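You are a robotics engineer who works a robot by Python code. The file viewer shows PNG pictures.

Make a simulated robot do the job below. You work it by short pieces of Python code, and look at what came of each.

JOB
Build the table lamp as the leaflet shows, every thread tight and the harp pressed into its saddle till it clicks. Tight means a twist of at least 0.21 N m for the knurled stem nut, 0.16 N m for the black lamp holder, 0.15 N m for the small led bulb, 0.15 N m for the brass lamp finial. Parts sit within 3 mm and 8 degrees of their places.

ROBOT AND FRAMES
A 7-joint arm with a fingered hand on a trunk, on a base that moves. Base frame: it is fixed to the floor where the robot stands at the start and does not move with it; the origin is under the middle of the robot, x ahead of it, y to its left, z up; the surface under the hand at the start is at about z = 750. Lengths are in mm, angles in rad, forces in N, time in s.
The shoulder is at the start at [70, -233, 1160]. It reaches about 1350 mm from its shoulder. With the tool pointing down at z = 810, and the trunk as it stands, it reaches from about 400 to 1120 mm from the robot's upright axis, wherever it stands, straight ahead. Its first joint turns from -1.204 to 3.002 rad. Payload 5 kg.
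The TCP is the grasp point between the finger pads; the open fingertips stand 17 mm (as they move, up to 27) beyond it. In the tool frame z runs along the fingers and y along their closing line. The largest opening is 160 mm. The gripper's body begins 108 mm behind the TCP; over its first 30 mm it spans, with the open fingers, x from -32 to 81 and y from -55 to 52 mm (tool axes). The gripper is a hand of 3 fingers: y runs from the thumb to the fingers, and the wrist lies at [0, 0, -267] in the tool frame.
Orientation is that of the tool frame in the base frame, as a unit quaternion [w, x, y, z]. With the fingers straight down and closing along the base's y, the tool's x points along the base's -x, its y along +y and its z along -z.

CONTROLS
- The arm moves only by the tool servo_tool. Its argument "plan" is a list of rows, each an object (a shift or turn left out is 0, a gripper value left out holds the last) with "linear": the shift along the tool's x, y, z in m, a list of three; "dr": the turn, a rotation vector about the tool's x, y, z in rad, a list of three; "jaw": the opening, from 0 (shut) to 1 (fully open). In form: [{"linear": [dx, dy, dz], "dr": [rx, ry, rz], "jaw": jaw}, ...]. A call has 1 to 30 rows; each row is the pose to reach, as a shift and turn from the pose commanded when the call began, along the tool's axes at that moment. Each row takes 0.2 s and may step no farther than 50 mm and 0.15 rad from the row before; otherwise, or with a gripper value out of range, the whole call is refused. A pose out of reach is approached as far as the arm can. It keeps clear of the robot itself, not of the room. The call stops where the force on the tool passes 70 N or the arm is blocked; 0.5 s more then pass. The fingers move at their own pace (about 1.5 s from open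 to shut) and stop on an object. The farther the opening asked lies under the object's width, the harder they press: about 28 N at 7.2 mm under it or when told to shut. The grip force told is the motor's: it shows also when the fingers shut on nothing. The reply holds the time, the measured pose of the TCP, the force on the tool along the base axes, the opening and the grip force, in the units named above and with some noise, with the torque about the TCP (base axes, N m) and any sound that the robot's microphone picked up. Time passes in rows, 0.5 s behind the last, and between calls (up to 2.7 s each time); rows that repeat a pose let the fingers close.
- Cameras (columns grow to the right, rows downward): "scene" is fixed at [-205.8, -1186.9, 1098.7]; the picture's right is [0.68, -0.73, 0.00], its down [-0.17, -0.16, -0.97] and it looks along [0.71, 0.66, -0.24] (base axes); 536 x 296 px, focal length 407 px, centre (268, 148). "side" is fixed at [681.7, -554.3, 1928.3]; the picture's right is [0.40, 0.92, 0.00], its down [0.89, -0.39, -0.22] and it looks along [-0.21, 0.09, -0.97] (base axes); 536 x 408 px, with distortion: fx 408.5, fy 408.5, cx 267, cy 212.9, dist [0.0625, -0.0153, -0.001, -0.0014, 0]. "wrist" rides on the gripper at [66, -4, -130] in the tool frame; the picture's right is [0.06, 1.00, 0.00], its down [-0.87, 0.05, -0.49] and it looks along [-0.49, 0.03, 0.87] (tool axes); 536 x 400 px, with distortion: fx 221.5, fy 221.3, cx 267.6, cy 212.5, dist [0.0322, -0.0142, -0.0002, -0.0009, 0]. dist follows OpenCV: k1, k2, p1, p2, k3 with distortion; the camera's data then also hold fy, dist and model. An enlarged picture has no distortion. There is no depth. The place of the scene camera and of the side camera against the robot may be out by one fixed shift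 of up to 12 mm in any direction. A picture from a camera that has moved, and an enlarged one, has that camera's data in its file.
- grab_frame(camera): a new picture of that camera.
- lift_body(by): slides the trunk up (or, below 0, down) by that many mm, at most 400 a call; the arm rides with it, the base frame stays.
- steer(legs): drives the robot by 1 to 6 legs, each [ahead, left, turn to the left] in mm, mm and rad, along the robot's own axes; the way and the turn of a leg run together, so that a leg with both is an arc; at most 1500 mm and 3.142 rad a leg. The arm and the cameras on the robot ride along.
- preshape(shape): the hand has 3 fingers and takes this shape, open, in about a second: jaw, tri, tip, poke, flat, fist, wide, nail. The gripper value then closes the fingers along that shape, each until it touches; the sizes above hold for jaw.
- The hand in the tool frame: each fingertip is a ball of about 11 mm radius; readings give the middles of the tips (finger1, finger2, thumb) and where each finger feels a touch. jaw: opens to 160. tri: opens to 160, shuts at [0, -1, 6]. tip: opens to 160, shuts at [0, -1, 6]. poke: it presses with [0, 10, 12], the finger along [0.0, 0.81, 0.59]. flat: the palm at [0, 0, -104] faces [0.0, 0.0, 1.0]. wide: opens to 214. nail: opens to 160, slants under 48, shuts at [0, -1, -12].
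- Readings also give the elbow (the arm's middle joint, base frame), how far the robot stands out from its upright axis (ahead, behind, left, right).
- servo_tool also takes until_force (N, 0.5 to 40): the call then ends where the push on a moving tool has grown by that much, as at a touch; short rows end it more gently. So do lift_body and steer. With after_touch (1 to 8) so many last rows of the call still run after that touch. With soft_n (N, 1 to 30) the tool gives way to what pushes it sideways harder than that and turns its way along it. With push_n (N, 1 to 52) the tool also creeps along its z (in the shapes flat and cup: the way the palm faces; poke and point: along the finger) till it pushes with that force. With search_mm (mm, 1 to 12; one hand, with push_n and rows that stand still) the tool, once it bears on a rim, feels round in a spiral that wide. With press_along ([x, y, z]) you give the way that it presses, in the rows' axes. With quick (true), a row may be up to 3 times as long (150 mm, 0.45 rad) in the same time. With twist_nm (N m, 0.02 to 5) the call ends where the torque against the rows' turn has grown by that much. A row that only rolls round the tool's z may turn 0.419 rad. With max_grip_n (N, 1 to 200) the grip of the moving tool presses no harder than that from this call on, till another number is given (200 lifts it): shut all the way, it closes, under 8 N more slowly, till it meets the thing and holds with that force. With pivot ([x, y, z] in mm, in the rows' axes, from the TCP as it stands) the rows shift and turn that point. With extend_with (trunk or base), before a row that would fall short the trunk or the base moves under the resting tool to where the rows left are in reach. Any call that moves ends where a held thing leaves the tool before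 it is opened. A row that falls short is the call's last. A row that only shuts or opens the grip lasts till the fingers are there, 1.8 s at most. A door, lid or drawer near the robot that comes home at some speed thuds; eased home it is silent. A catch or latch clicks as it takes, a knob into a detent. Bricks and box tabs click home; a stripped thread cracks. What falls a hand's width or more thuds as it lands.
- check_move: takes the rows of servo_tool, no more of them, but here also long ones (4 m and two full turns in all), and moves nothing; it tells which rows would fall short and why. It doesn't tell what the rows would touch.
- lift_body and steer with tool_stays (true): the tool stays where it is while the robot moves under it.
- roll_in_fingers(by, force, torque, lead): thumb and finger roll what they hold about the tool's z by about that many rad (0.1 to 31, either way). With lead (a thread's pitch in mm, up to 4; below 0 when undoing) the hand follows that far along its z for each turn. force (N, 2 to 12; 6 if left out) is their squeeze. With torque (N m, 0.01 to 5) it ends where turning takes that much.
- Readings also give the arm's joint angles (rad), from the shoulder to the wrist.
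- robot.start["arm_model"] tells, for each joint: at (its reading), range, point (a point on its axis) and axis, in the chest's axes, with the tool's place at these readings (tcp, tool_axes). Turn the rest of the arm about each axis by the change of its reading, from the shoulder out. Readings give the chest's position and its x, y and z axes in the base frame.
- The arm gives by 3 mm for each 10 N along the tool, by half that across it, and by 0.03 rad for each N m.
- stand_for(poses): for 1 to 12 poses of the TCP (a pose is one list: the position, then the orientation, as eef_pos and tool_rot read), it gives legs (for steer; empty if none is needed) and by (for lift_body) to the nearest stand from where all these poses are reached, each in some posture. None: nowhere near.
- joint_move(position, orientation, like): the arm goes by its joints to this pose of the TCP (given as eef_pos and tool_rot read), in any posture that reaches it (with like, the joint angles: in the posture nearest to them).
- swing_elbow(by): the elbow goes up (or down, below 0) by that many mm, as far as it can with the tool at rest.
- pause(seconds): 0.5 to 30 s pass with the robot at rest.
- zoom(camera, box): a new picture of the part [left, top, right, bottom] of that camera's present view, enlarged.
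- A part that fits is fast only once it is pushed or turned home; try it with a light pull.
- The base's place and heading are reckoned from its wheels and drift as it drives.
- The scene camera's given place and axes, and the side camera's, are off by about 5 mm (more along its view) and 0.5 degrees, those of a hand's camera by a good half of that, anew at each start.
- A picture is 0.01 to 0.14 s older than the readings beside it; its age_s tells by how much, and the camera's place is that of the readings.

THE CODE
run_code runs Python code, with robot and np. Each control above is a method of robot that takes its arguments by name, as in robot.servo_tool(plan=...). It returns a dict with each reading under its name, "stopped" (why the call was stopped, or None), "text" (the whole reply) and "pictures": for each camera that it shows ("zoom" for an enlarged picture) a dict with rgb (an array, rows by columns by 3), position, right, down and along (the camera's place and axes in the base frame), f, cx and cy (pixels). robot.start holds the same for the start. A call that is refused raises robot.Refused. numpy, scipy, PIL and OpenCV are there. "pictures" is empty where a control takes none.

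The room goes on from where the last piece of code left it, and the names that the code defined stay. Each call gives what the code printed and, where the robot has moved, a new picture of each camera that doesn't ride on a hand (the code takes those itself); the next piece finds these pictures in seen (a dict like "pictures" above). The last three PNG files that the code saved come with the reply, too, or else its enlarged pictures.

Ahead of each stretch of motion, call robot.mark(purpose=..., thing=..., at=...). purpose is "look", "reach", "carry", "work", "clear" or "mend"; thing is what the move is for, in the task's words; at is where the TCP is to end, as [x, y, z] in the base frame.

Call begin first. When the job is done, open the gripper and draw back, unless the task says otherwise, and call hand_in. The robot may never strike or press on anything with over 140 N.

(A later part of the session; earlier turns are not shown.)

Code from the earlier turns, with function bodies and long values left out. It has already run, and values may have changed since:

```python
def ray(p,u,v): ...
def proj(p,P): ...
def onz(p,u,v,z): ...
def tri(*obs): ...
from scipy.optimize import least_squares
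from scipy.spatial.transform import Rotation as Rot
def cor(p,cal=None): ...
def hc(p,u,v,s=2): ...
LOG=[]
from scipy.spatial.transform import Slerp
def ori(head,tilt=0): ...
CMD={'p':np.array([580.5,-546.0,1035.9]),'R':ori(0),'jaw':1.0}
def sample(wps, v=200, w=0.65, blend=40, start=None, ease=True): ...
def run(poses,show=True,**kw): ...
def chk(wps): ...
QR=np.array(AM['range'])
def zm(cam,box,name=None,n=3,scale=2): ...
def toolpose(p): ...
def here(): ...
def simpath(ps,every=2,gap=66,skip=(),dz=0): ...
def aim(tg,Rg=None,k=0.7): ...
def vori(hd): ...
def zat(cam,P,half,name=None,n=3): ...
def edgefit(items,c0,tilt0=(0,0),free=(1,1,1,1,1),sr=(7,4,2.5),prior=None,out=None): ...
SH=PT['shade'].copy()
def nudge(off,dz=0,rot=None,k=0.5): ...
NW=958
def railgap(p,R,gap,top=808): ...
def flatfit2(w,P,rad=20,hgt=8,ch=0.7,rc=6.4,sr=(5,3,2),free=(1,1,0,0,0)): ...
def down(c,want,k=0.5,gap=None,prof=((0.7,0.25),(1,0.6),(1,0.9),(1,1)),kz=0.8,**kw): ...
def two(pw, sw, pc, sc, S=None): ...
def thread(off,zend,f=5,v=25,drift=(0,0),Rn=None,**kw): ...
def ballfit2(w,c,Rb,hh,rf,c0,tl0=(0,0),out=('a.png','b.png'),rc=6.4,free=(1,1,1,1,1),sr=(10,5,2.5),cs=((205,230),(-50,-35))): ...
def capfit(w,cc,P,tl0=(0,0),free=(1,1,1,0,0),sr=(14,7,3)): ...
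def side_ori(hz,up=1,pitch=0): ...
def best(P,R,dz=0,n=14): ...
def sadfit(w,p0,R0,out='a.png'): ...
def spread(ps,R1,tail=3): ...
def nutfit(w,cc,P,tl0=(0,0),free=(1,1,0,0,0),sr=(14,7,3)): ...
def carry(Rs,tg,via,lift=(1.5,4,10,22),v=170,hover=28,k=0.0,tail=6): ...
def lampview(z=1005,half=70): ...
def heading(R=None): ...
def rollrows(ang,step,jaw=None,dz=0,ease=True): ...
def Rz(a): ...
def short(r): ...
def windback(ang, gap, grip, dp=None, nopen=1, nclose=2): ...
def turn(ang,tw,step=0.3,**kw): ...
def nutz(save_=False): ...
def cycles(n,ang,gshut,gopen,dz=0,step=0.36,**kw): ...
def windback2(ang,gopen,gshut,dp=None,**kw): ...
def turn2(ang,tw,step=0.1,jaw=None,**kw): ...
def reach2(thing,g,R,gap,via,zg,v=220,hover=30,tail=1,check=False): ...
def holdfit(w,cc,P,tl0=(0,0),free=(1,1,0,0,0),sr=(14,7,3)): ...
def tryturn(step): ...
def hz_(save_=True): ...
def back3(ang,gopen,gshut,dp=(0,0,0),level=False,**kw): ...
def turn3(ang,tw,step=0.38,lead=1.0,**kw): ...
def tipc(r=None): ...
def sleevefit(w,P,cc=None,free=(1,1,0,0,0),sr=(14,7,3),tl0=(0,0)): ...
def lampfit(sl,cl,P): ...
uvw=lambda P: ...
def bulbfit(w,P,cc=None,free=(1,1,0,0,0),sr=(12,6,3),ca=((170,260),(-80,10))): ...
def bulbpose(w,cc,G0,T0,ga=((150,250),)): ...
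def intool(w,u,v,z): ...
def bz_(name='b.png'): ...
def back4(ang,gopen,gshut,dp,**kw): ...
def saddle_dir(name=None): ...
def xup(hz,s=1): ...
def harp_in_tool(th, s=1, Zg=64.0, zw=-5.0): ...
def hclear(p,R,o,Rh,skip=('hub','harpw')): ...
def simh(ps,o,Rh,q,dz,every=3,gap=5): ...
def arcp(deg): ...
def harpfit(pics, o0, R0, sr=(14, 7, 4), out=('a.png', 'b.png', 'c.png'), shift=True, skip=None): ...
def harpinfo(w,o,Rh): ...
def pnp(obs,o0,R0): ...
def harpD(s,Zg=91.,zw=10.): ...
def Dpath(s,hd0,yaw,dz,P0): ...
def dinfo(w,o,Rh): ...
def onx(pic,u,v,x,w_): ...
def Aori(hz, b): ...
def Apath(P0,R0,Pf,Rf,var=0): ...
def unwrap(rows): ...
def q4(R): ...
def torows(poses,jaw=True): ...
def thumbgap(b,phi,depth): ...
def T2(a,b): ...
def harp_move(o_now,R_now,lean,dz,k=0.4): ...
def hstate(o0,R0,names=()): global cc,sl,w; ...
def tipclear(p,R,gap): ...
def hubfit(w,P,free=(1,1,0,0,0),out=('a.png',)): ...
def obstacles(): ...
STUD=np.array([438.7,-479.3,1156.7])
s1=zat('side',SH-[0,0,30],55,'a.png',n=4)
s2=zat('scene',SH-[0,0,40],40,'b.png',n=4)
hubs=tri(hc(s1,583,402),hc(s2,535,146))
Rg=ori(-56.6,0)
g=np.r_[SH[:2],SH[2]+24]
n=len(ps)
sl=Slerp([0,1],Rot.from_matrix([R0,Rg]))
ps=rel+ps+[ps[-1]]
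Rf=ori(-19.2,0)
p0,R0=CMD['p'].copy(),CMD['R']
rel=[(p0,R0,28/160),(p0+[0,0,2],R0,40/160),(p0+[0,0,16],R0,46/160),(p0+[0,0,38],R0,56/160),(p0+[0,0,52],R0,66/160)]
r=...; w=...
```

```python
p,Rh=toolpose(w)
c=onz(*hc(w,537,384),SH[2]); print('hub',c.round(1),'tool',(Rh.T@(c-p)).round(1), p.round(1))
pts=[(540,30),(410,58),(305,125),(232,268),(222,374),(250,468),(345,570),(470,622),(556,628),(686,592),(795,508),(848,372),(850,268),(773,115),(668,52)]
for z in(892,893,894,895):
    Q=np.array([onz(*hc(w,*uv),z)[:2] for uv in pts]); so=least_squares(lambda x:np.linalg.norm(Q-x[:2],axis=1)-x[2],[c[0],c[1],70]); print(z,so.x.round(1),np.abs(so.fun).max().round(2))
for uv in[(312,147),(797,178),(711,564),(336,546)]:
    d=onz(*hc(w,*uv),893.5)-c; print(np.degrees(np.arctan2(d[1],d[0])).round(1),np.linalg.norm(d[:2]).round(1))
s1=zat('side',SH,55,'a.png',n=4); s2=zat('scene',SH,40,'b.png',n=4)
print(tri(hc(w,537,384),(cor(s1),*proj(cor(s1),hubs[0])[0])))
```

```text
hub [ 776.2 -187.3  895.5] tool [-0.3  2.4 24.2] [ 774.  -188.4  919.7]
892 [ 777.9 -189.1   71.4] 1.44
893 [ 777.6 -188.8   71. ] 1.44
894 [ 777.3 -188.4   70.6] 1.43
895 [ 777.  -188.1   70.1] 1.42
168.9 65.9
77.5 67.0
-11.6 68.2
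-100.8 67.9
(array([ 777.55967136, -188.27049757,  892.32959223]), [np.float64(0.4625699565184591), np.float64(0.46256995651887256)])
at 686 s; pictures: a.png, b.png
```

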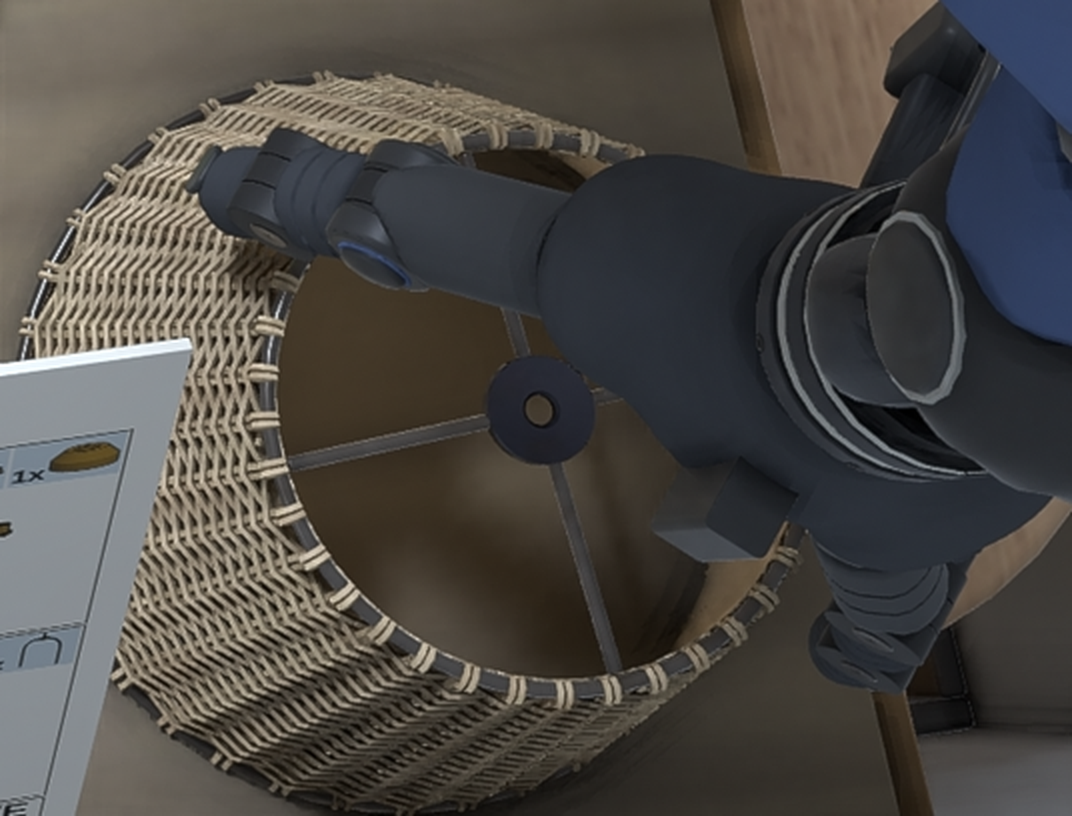

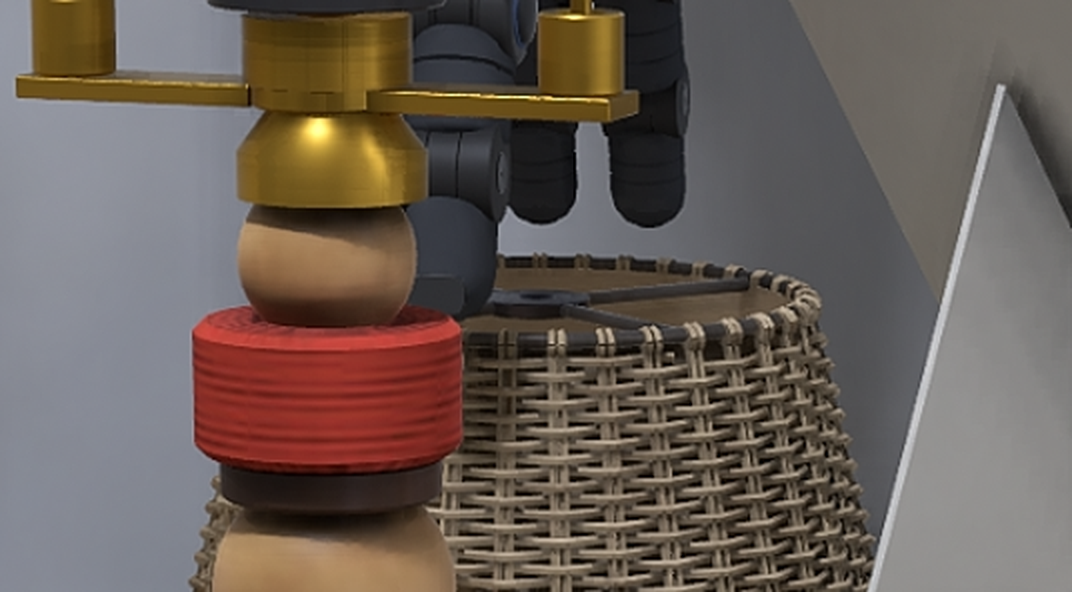

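```python
SH2=np.array([777.2,-188.2,894.3])
print(robot.check_move(plan=torows([(SH2,CMD['R'],None)],False))['text'])
r=down(SH2,[0.7,0.4,0.3],k=0.5,prof=((0.8,0.15),(1,0.45),(1,0.8),(1,1),(1,1)))
w=zat('wrist',SH,150,'w.png'); s2=zat('scene',SH,40,'b.png',n=4); print(here()[0], r['joint angles'])
```

```text
every row is in reach
fingertips at the last pose, as now bent (base frame): [[844.0, -126.0, 888.0], [861.0, -151.0, 888.0], [700.0, -239.0, 890.0]]
e [-3.7  0.6  0.1] d [  1.6   0.3 -25. ] des [ 777.3 -189.   894.6]
clock: 687.6 | eef_pos: [777.2, -189.1, 894.8] | tool_rot: [0.0, 0.474, 0.881, 0.001] | force: [0.7, -0.1, -0.2] | wrist_torque: [0.0, -0.01, -0.02] | finger_gap: 160.0 | gripper_force: 0.0 | fingertips: [[15.4, 91.5, 7.1], [-14.8, 90.7, 6.9], [-0.8, -92.1, 5.0]] | elbow: [489.3, -332.5, 1569.4] | joints allow a turn about the tool's z of: [0.698, -5.236]
[ 777.97895481 -188.53983459  894.81355483] [-1.148, 2.513, 0.271, 1.463, -0.552, 0.422, 2.253]
at 688 s; pictures: scene, side, w.png, b.png
```

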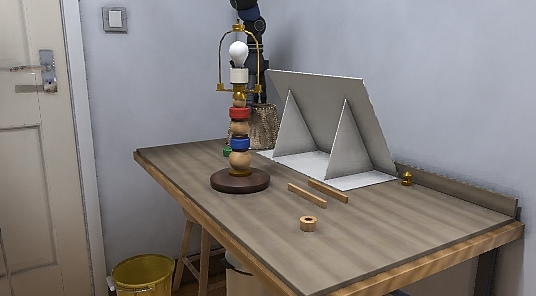

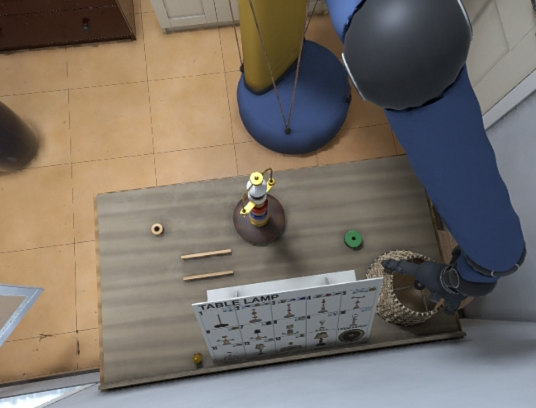

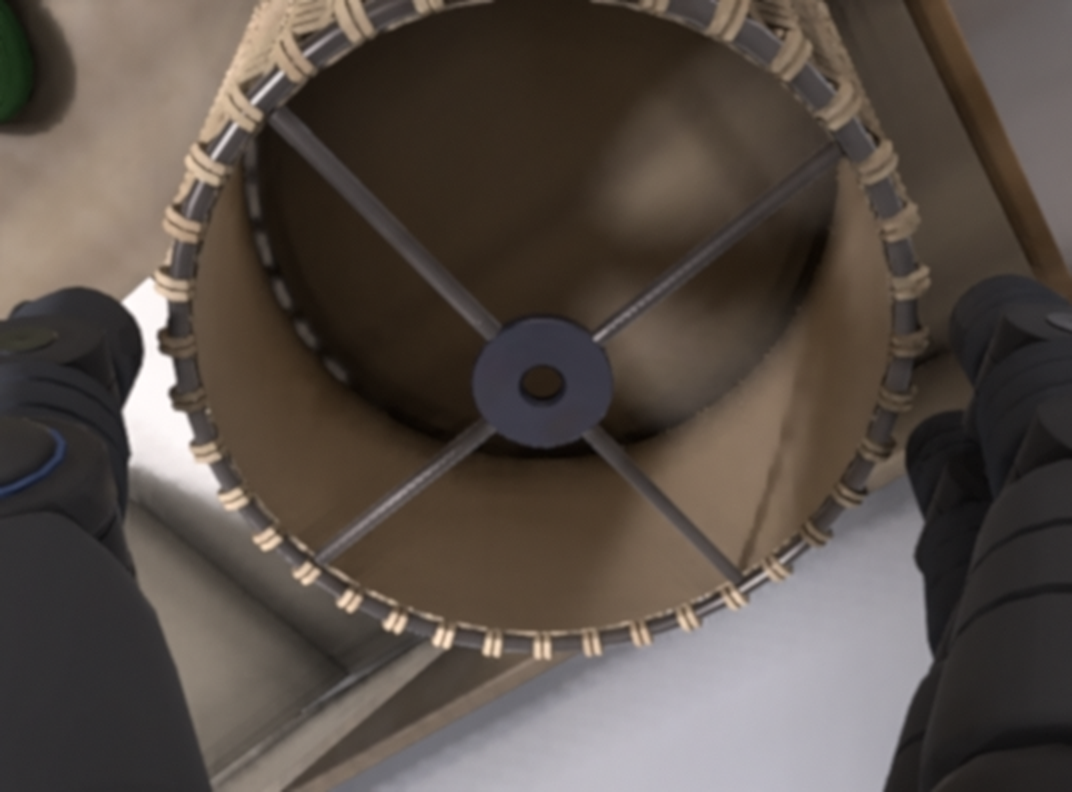

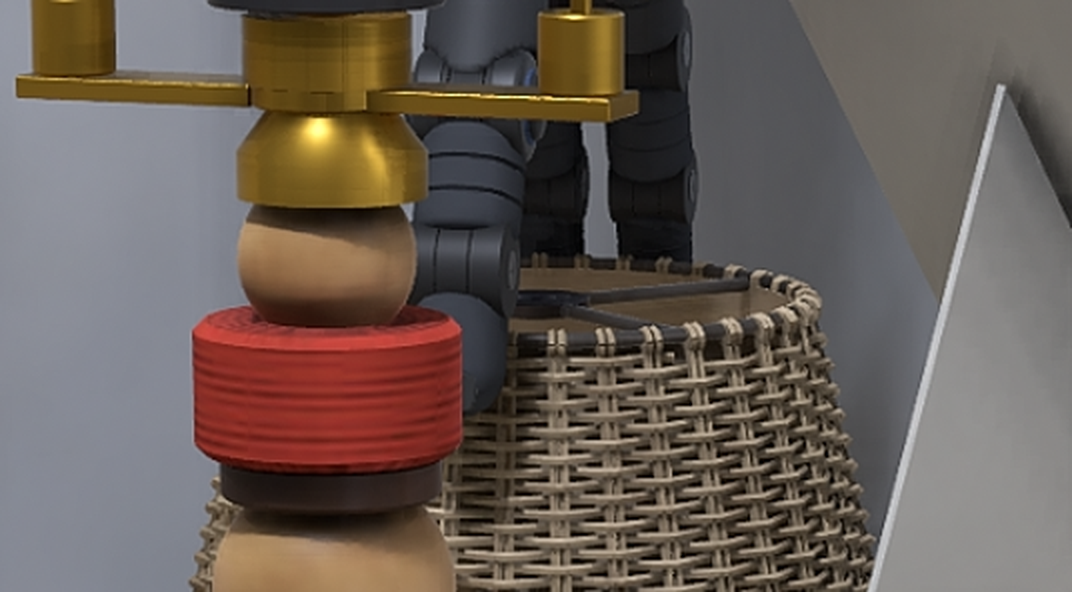

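```python
print(intool(w,542,383,0.3))
p0,R0=CMD['p'].copy(),CMD['R']
r=run([(p0,R0,150/160),(p0,R0,128/160)],max_grip_n=12)
w=zat('wrist',SH,150,'w.png'); s2=zat('scene',SH,40,'b.png',n=4); print(here()[0], r['joint angles'])
```

```text
[ 1.64415775 -0.35312347  0.3       ]
clock: 689.3 | eef_pos: [777.3, -189.3, 894.3] | tool_rot: [0.0, 0.474, 0.881, 0.0] | force: [-1.3, 0.1, -0.6] | mean force: [-0.13, 0.19, 0.28] | wrist_torque: [-0.02, 0.07, -0.03] | finger_gap: 149.2 | gripper_force: 12.6 | fingertips: [[15.1, 82.8, 8.1], [-15.2, 82.7, 8.3], [-0.3, -83.8, 7.0]] | touch: [[13.9, 75.0, 10.4], [-13.6, 73.6, 10.7], [-1.1, -74.6, 8.4]] | elbow: [489.3, -332.5, 1569.4] | joints allow a turn about the tool's z of: [0.698, -5.236]
[ 778.0300964  -188.73166337  894.30067677] [-1.148, 2.513, 0.271, 1.461, -0.552, 0.424, 2.253]
at 689 s; pictures: scene, side, w.png, b.png
```

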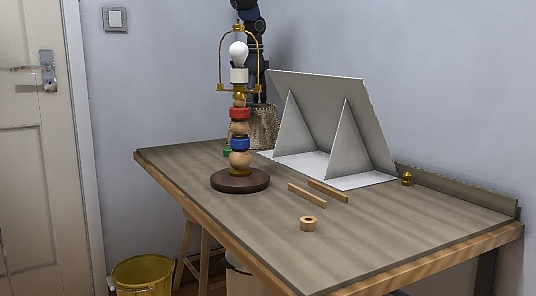

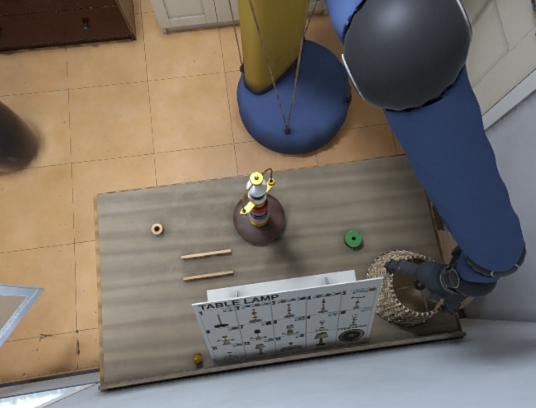

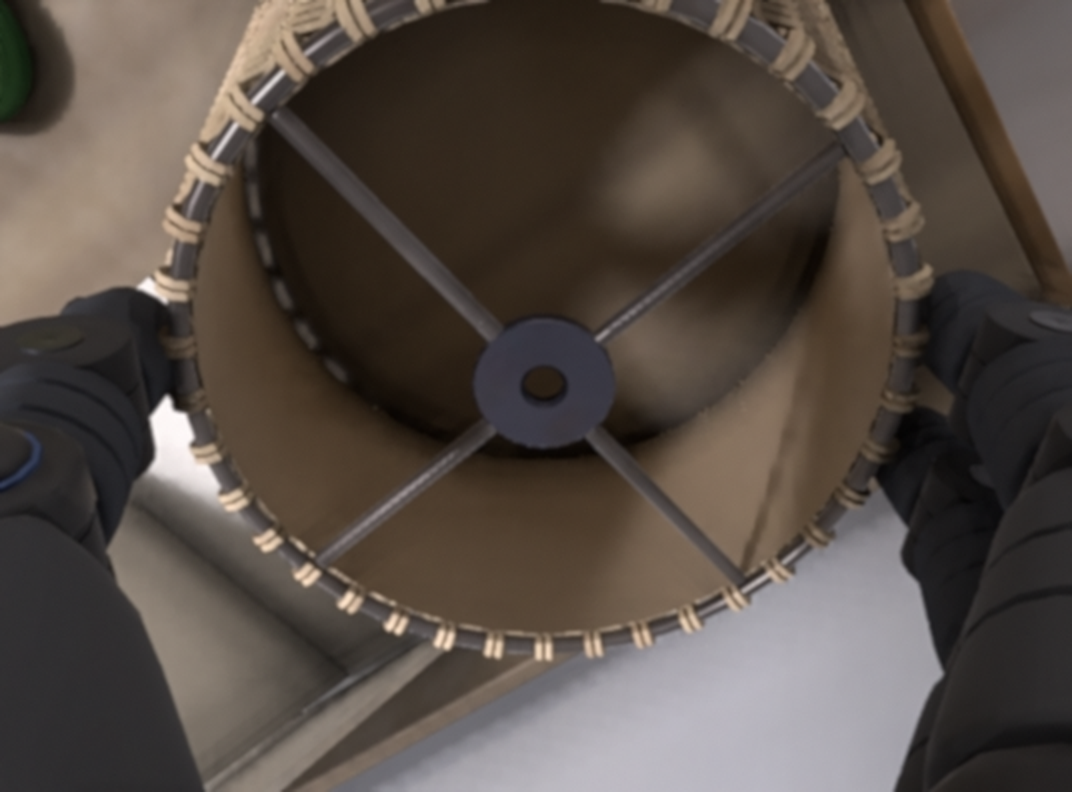

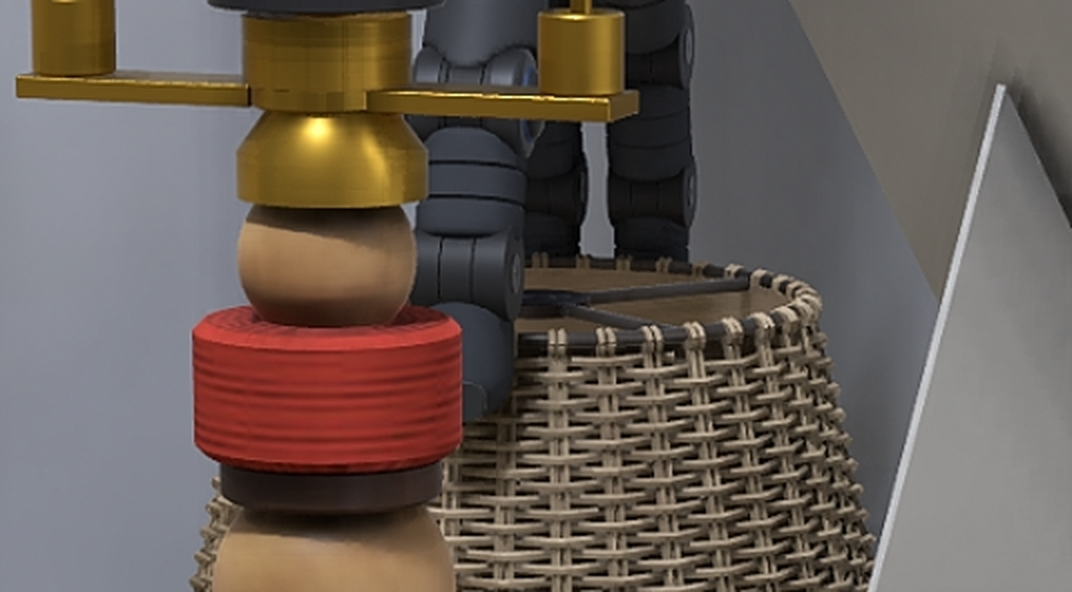

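```python
robot.mark(purpose='carry',thing='shade',at=[439.3,-480.5,1148.])
p0,R0,j=CMD['p'].copy(),CMD['R'],CMD['jaw']
r=run([(p0+[-0.1*z,0.1*z,z],R0,j) for z in(2,6,12,15)])
w=zat('wrist',SH+[0,0,15],150,'w.png'); s2=zat('scene',SH,40,'b.png',n=4); print(here()[0], r['joint angles'])
```

```text
clock: 690.7 | eef_pos: [777.2, -188.4, 911.2] | tool_rot: [0.0, 0.474, 0.881, 0.001] | force: [0.5, -0.3, -1.2] | wrist_torque: [0.0, 0.01, -0.01] | finger_gap: 147.8 | gripper_force: 11.8 | fingertips: [[15.1, 82.8, 8.1], [-15.2, 83.2, 7.2], [-0.3, -83.5, 5.3]] | touch: [[13.1, 74.0, 9.8], [-15.1, 73.6, 9.7], [-1.0, -73.7, 8.4]] | elbow: [485.9, -345.6, 1569.7] | joints allow a turn about the tool's z of: [0.698, -5.236]
[ 777.67465538 -187.65383947  910.82472041] [-1.127, 2.487, 0.312, 1.475, -0.614, 0.417, 2.224]
at 691 s; pictures: scene, side, w.png, b.png
```

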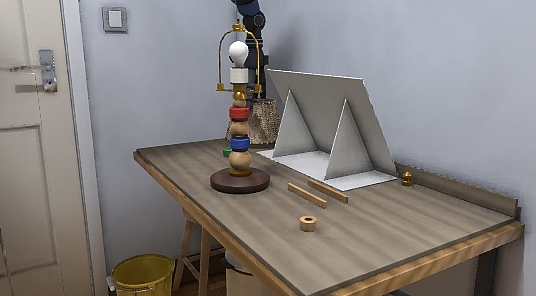

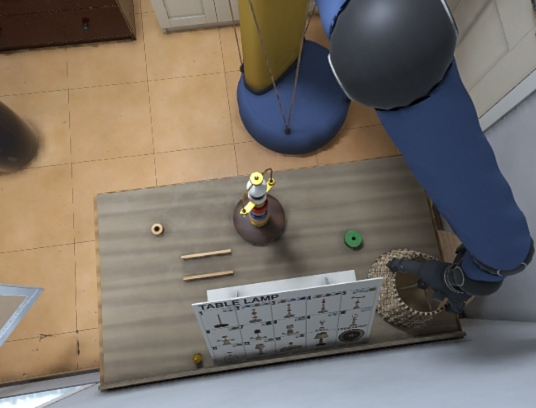

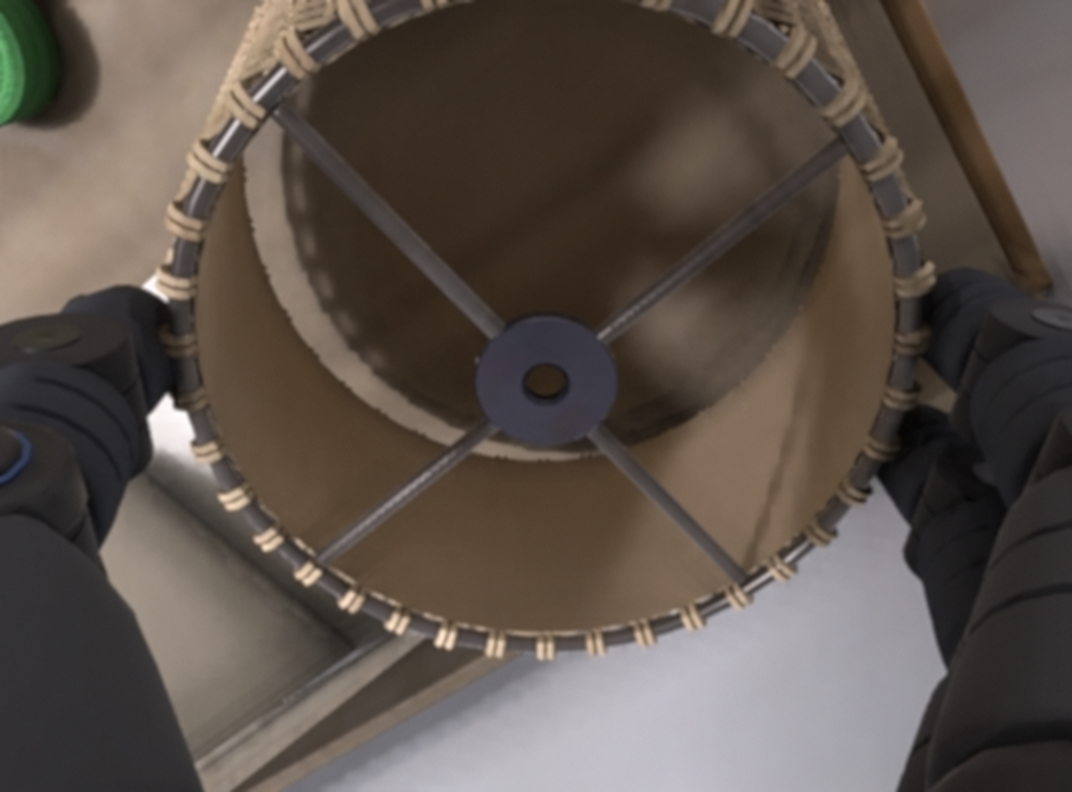

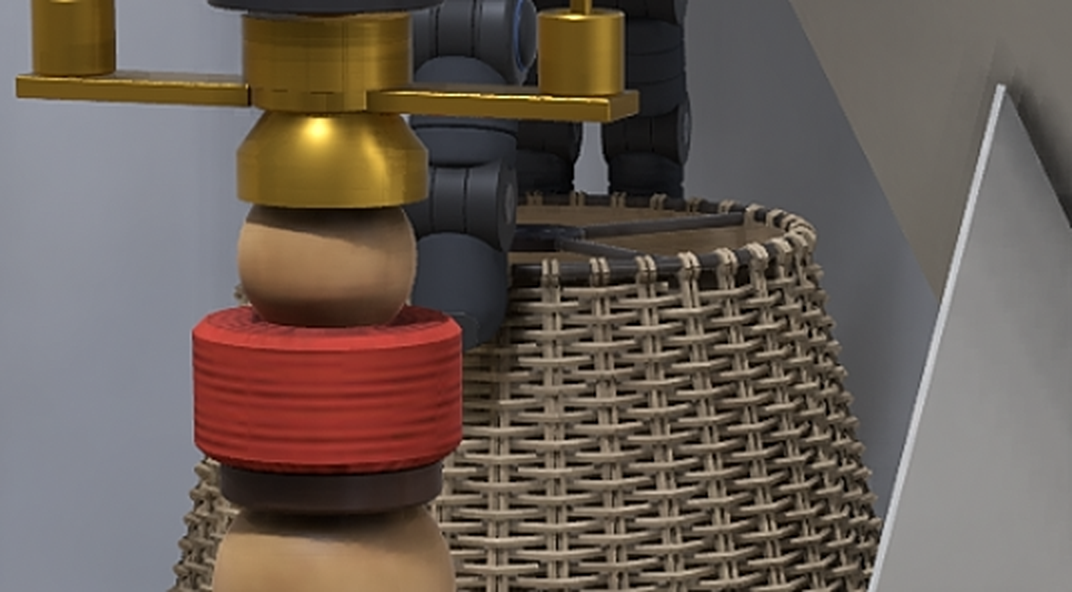

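```python
def shadepts(p):
    P=[]
    for u in np.linspace(0,1,8):
        a=np.linspace(0,2*np.pi,48,endpoint=False); r_=75+u*30
        P.append(np.stack([p[0]+r_*np.cos(a),p[1]+r_*np.sin(a),np.full(48,p[2]+2-u*135)],1))
    return np.concatenate(P)
def shclear(p):
    Sp=shadepts(p); out=[]
    for k,(Q,r_) in obstacles().items():
        if k=='shade': continue
        out.append((round(float((np.linalg.norm(Sp[:,None]-Q[None],axis=2)-r_).min())),k))
    out.append((round(float(NW-(Sp@[0.964,-0.265,0]).max())),'wall'))
    return sorted(out)[:2]
STUD=np.array([439.4,-480.6,1156.7]); SHT=np.array([1.3,0.2,0.5])
Rf=ori(-19.3,0); tg=STUD+[0,0,4+12]-Rf@SHT
pc,Rc=aim(tg,Rf,0); j=CMD['jaw']
ps=sample([([745,-150,1020],),([665,-190,1215],),([545,-360,1318],),([pc[0],pc[1],1322],),(pc,)],v=190,blend=45)
ps=spread(ps,Rc,6)+[(pc,Rc,j)]
print(len(ps))
for a,b,_ in ps: print(a.round(0),shclear(a))
simpath(ps,3,gap=148,skip=('shade',)); print(robot.check_move(plan=torows(ps[:30],False))['text'])
```

```text
26
[ 772. -182.  928.] [(43, 'rail'), (50, 'leaflet')]
[ 762. -170.  961.] [(55, 'leaflet'), (57, 'rail')]
[ 752. -160.  994.] [(60, 'leaflet'), (85, 'rail')]
[ 741. -155. 1028.] [(59, 'leaflet'), (97, 'wall')]
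[ 728. -158. 1061.] [(52, 'leaflet'), (109, 'wall')]
[ 715. -165. 1094.] [(41, 'leaflet'), (107, 'strut0.8')]
[ 701. -172. 1127.] [(30, 'leaflet'), (105, 'strut0.8')]
[ 687. -179. 1161.] [(20, 'leaflet'), (112, 'strut0.8')]
[ 673. -187. 1193.] [(37, 'leaflet'), (127, 'strut0.8')]
[ 657. -203. 1218.] [(59, 'leaflet'), (139, 'strut0.8')]
[ 639. -226. 1237.] [(76, 'leaflet'), (147, 'strut0.8')]
[ 620. -253. 1253.] [(93, 'leaflet'), (157, 'strut0.8')]
[ 602. -280. 1269.] [(110, 'leaflet'), (137, 'harpw')]
[ 583. -307. 1286.] [(109, 'harpw'), (116, 'globe')]
[ 564. -333. 1302.] [(83, 'harpw'), (99, 'globe')]
[ 543. -360. 1313.] [(56, 'harpw'), (88, 'globe')]
[ 521. -388. 1319.] [(32, 'harpw'), (81, 'globe')]
[ 497. -415. 1320.] [(33, 'harpw'), (82, 'globe')]
[ 473. -443. 1321.] [(60, 'harpw'), (95, 'globe')]
[ 453. -467. 1316.] [(84, 'harpw'), (109, 'globe')]
[ 442. -479. 1296.] [(78, 'harpw'), (106, 'globe')]
[ 441. -481. 1263.] [(59, 'harpw'), (90, 'globe')]
[ 441. -481. 1226.] [(51, 'harpw'), (80, 'globe')]
[ 441. -481. 1190.] [(43, 'harpw'), (69, 'sock')]
[ 441. -481. 1173.] [(39, 'harpw'), (58, 'sock')]
[ 441. -481. 1173.] [(39, 'harpw'), (58, 'sock')]
0 [ 772. -182.  928.] e0 m0.03 j1 [-1.1  2.5  0.4  1.5 -0.7  0.4  2.2] [ 486. -354. 1570.] [(67, 'leaflet'), (88, 'wall'), (132, 'rail')]
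3 [ 741. -155. 1028.] e0 m0.15 j2 [-1.   2.4  0.4  1.6 -0.8  0.4  2.1] [ 456. -388. 1623.] [(87, 'leaflet'), (131, 'wall'), (173, 'strut0.8')]
6 [ 701. -172. 1127.] e0 m0.21 j2 [-0.8  2.4  0.5  1.7 -1.   0.4  2. ] [ 410. -440. 1672.] [(127, 'leaflet'), (172, 'wall'), (213, 'strut0.8')]
9 [ 657. -203. 1218.] e0 m0.26 j2 [-0.6  2.3  0.4  1.8 -1.1  0.5  1.8] [ 354. -486. 1715.] [(206, 'leaflet'), (213, 'wall'), (260, 'harpw')]
12 [ 602. -280. 1269.] e0 m0.30 j5 [-0.3  2.2  0.2  1.9 -1.2  0.5  1.6] [ 276. -550. 1741.] [(197, 'harpw'), (222, 'globe'), (246, 'leaflet')]
15 [ 543. -360. 1313.] e0 m0.28 j5 [-0.   2.3 -0.   2.  -1.2  0.6  1.4] [ 183. -592. 1770.] [(160, 'harpw'), (206, 'globe'), (258, 'stem')]
18 [ 473. -443. 1321.] e0 m0.25 j2 [ 0.3  2.3 -0.3  2.1 -1.2  0.6  1.2] [  85. -627. 1778.] [(147, 'harpw'), (199, 'globe'), (256, 'stem')]
21 [ 441. -481. 1263.] e0 m0.28 j2 [ 0.4  2.3 -0.5  2.2 -1.1  0.5  1.2] [  61. -655. 1753.] [(111, 'harpw'), (154, 'globe'), (206, 'stem')]
24 [ 441. -481. 1173.] e0 m0.31 j4 [ 0.3  2.2 -0.6  2.2 -1.1  0.3  1.2] [  98. -674. 1713.] [(54, 'harpw'), (78, 'globe'), (122, 'stem')]
25 [ 441. -481. 1173.] e0 m0.31 j4 [ 0.3  2.2 -0.6  2.2 -1.1  0.3  1.2] [  98. -673. 1715.] [(54, 'harpw'), (78, 'globe'), (122, 'stem')]
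every row is in reach
fingertips at the last pose, as now bent (base frame): [[452.0, -397.0, 1165.0], [481.0, -407.0, 1166.0], [411.0, -559.0, 1168.0]]
at 691 s; pictures: scene, side
```

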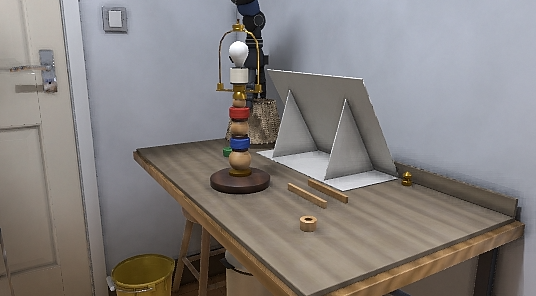

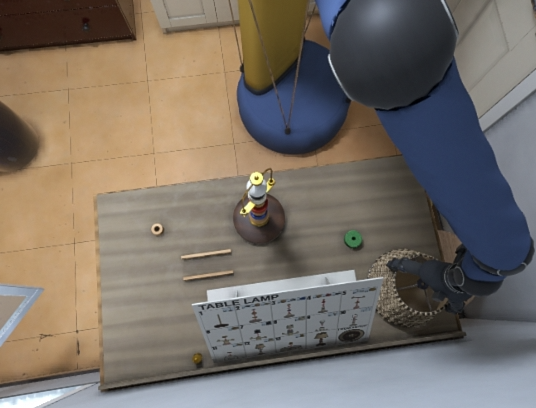

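```python
pc=pc+[-0.8,0.5,0]
ps=sample([([750,-148,1020],),([680,-170,1220],),([545,-360,1318],),([pc[0],pc[1],1322],),(pc+[0,0,30],)],v=190,blend=45)
ps=ps[:-1]+[(pc+[0,0,dz],Rc,j) for dz in(22,9,2,0)]
ps=spread(ps,Rc,7); print(len(ps),min(shclear(a)[0] for a,b,_ in ps),[int(a[2]) for a,b,_ in ps])
r=run(ps)
print(here()[0])
w=zat('wrist',STUD,70,'w.png'); c_=zm('scene',[189,0,289,55.2],'c.png',n=5); w2=zat('wrist',STUD,170,'a.png')
```

```text
27 (32, 'harpw') [928, 962, 997, 1032, 1067, 1102, 1138, 1173, 1205, 1228, 1244, 1259, 1273, 1288, 1302, 1313, 1318, 1319, 1320, 1315, 1293, 1257, 1220, 1195, 1182, 1175, 1173]
clock: 696.3 | eef_pos: [437.2, -480.5, 1171.8] | tool_rot: [0.0, 0.17, 0.985, -0.003] | force: [-0.7, 0.5, -2.0] | wrist_torque: [0.0, -0.02, -0.03] | finger_gap: 147.7 | gripper_force: 12.2 | fingertips: [[15.0, 81.3, 8.4], [-15.2, 83.2, 7.2], [-0.3, -83.5, 5.3]] | touch: [[12.8, 75.1, 10.1], [-15.4, 74.5, 8.8], [-1.3, -73.4, 9.6]] | elbow: [89.9, -687.4, 1694.1] | joints allow a turn about the tool's z of: [1.745, -4.189]
[ 438.27579147 -480.62119103 1172.38371173]
at 696 s; pictures: scene, side, w.png, c.png, a.png
```

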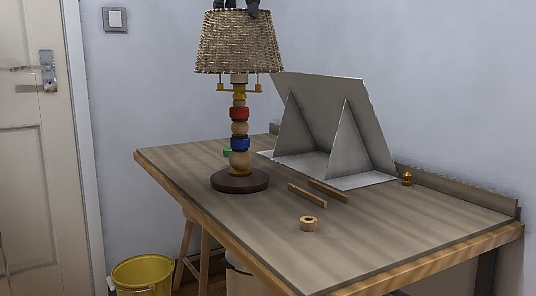

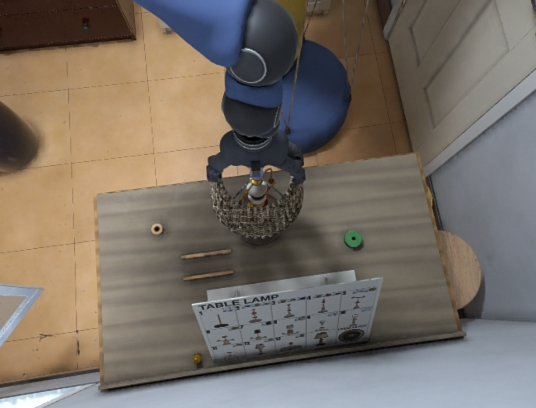

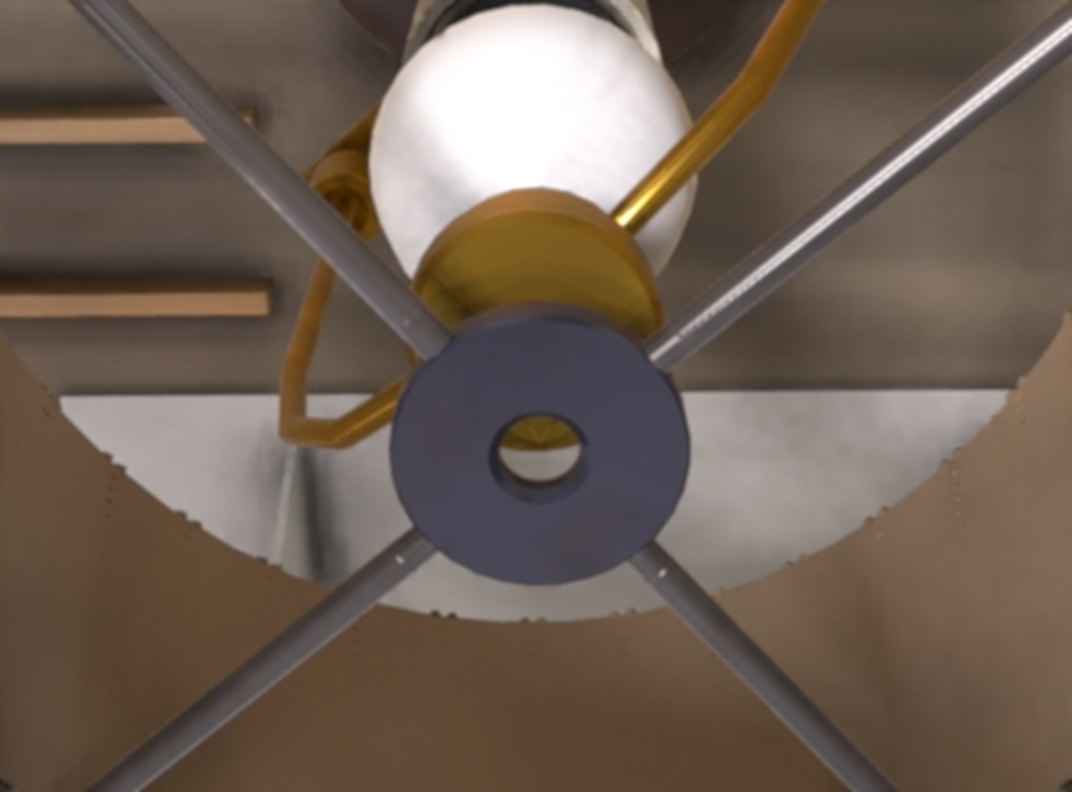

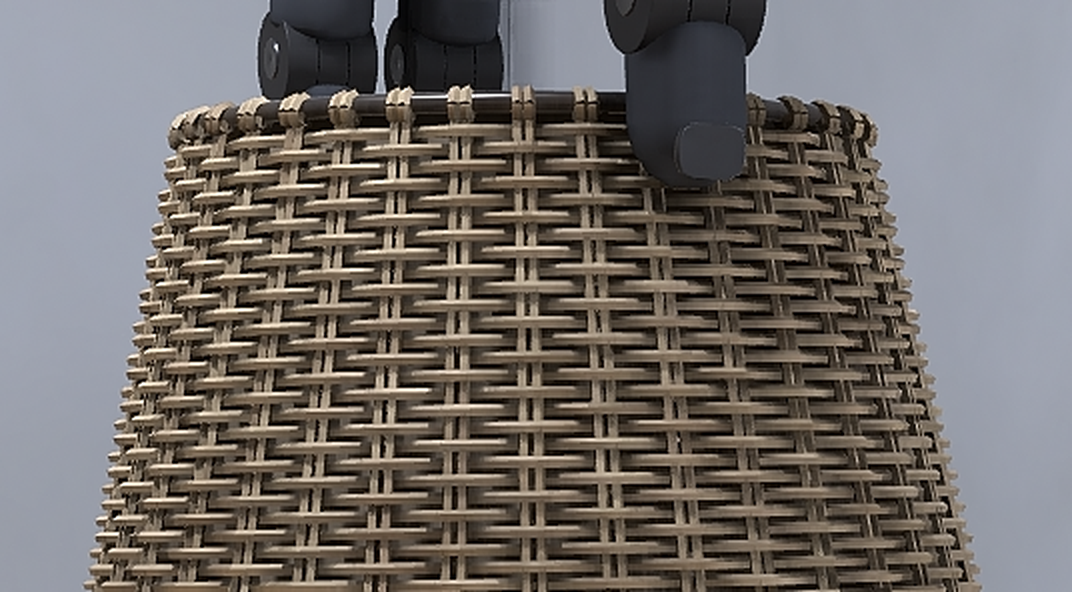

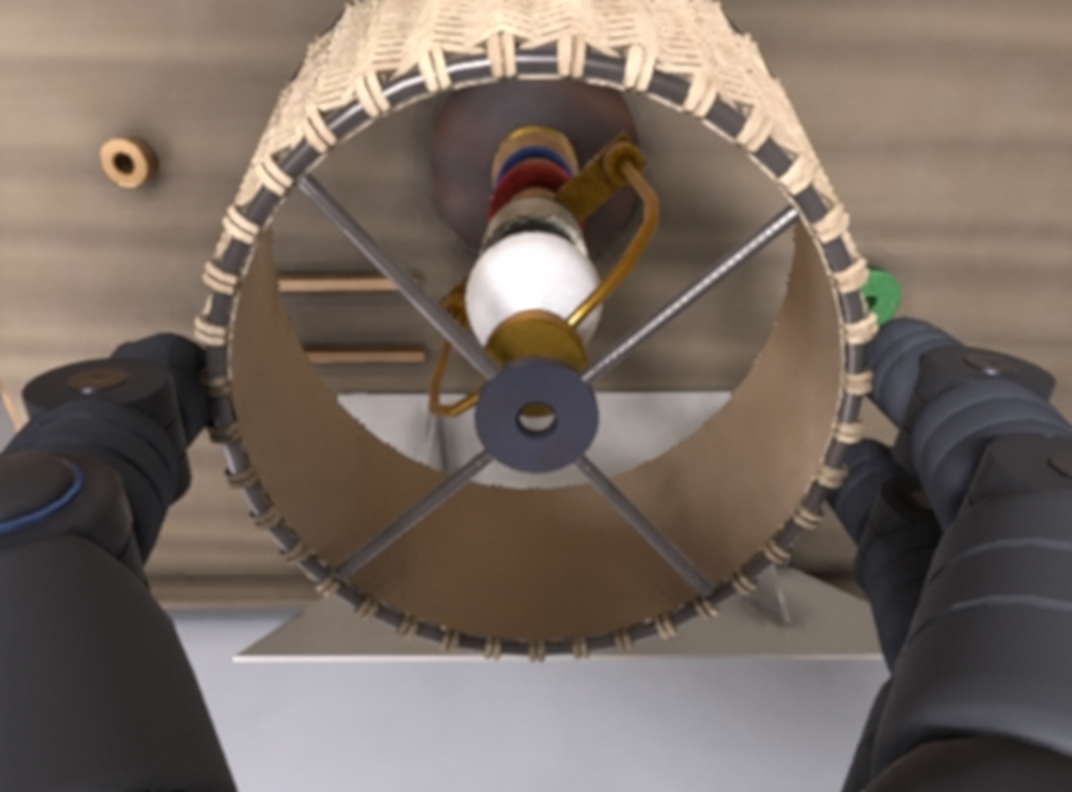

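```python
def shadeoff(w,c_,uL,uR,vv,out=('a.png',)):
    p,Rh=toolpose(w)
    wb,_,m=edgefit([(w,14.0,-0.9,(-70,70)),(w,13.9,-7.6,(-30,30))],np.r_[STUD[:2],1143.4],free=(1,1,0,0,0),sr=(10,5,2.5),out=out); print('washer',wb.round(1),m)
    return wb
p,Rh=toolpose(w)
wb=shadeoff(w,c_,0,0,0)
zh=onz(*hc(c_,523,131),0)
# ring height and centre from the scene camera
o,d=ray(*hc(c_,(168+879)/2,131)); t=((STUD-o)[:2]@d[:2])/(d[:2]@d[:2]); Pr=o+d*t; print('ring centre',Pr.round(1))
# stud tip as the scene camera saw it before
cs=zat('scene',STUD,22,None,n=1); print('STUD in scene px',proj(cor(cs),STUD)[0]*2)
for zt in(-0.5,0.5,1.5): print(zt,(p+Rh@intool(w,540,457,zt)).round(1),(p+Rh@intool(w,540,457,zt)-wb).round(1))
Q=np.array([intool(w,u,v,0.5) for u,v in[(391,450),(690,450),(538,584),(545,317),(489,457),(590,457),(540,502),(540,412)]]); print(Q.round(1))
print([ (k,v) for k,v in cs.items() if k!='rgb'])
```

```text
washer [ 439.  -480.9 1143.4] 0.3822685100192401
ring centre [ 437.6 -479.  1170.5]
STUD in scene px [536.8000193  294.69690613]
-0.5 [ 437.9 -479.7 1173.3] [-1.1  1.2 29.9]
0.5 [ 438.4 -479.8 1172.3] [-0.6  1.1 28.9]
1.5 [ 438.9 -480.  1171.3] [-0.1  0.9 27.9]
[[  0.7 -13.    0.5]
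 [  2.4  14.3   0.5]
 [-12.8   1.4   0.5]
 [ 14.6   0.2   0.5]
 [  0.5  -4.    0.5]
 [  1.1   5.2   0.5]
 [ -3.9   1.    0.5]
 [  5.4   0.4   0.5]]
[('position', array([ -205.8, -1186.9,  1098.7])), ('right', array([ 0.6824, -0.731 ,  0.    ])), ('down', array([-0.1732, -0.1617, -0.9715])), ('along', array([ 0.7102,  0.6629, -0.2369])), ('f', 4953.1), ('cx', 622.5), ('cy', 1723.6), ('age_s', 0.044)]
at 696 s; pictures: a.png
```

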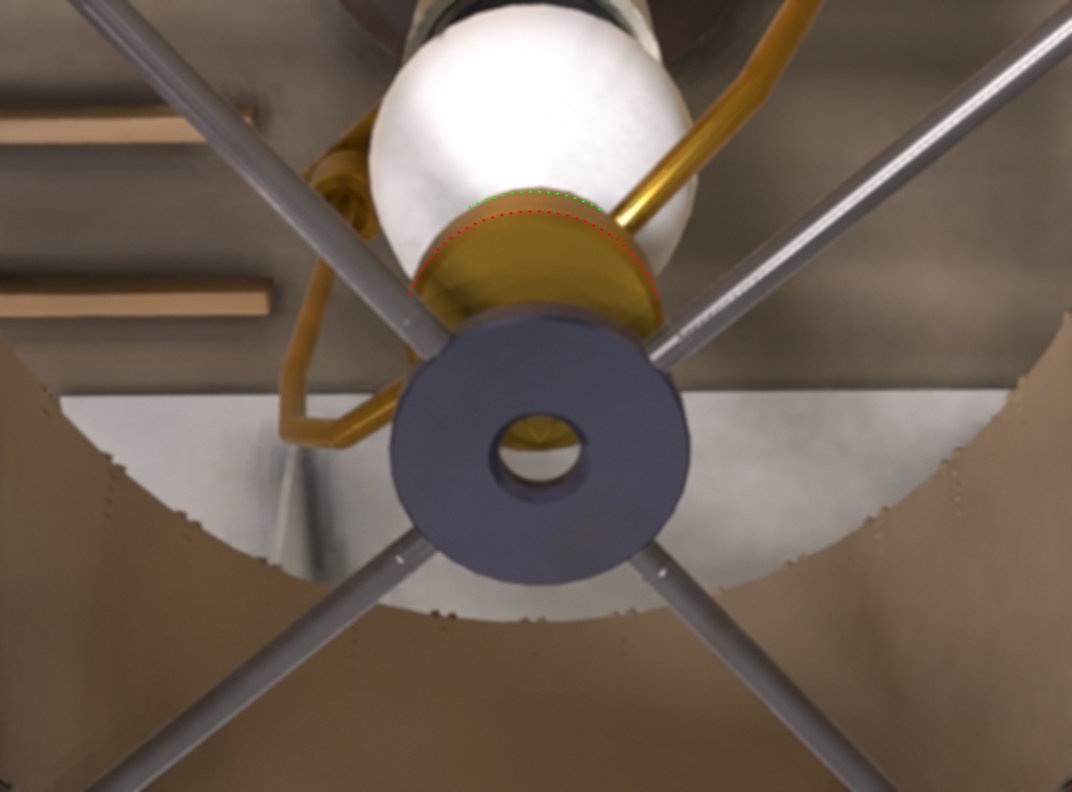

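```python
r=nudge([-1.2,1.3,0],dz=8,k=0.3)
print(here()[0])
w=zat('wrist',STUD,50,'w.png'); c_=zm('scene',[189,0,289,55.2],'c.png',n=5)
wb=shadeoff(w,c_,0,0,0,out=None); p,Rh=toolpose(w); print((p+Rh@[0.8,0.7,0.0]-wb).round(1))
```

```text
e [-1.5  0.1  0. ] d [ 0.8 -1.3  0. ]
clock: 697.0 | eef_pos: [439.2, -480.8, 1164.7] | tool_rot: [0.0, 0.17, 0.985, -0.003] | force: [0.1, -0.7, -2.1] | wrist_torque: [0.0, -0.01, 0.02] | finger_gap: 147.7 | gripper_force: 12.1 | fingertips: [[15.0, 81.3, 8.4], [-15.2, 83.2, 7.2], [-0.3, -83.5, 5.3]] | touch: [[13.0, 74.8, 10.2], [-15.3, 75.1, 9.1], [-1.4, -74.1, 8.7]] | elbow: [92.4, -687.1, 1690.8] | joints allow a turn about the tool's z of: [1.745, -4.189]
[ 439.3946678  -481.86816959 1164.6817488 ]
washer [ 438.7 -481.9 1143.4] 0.4123899197817449
[ 0.3  0.2 21.3]
at 697 s; pictures: scene, side, w.png, c.png
```

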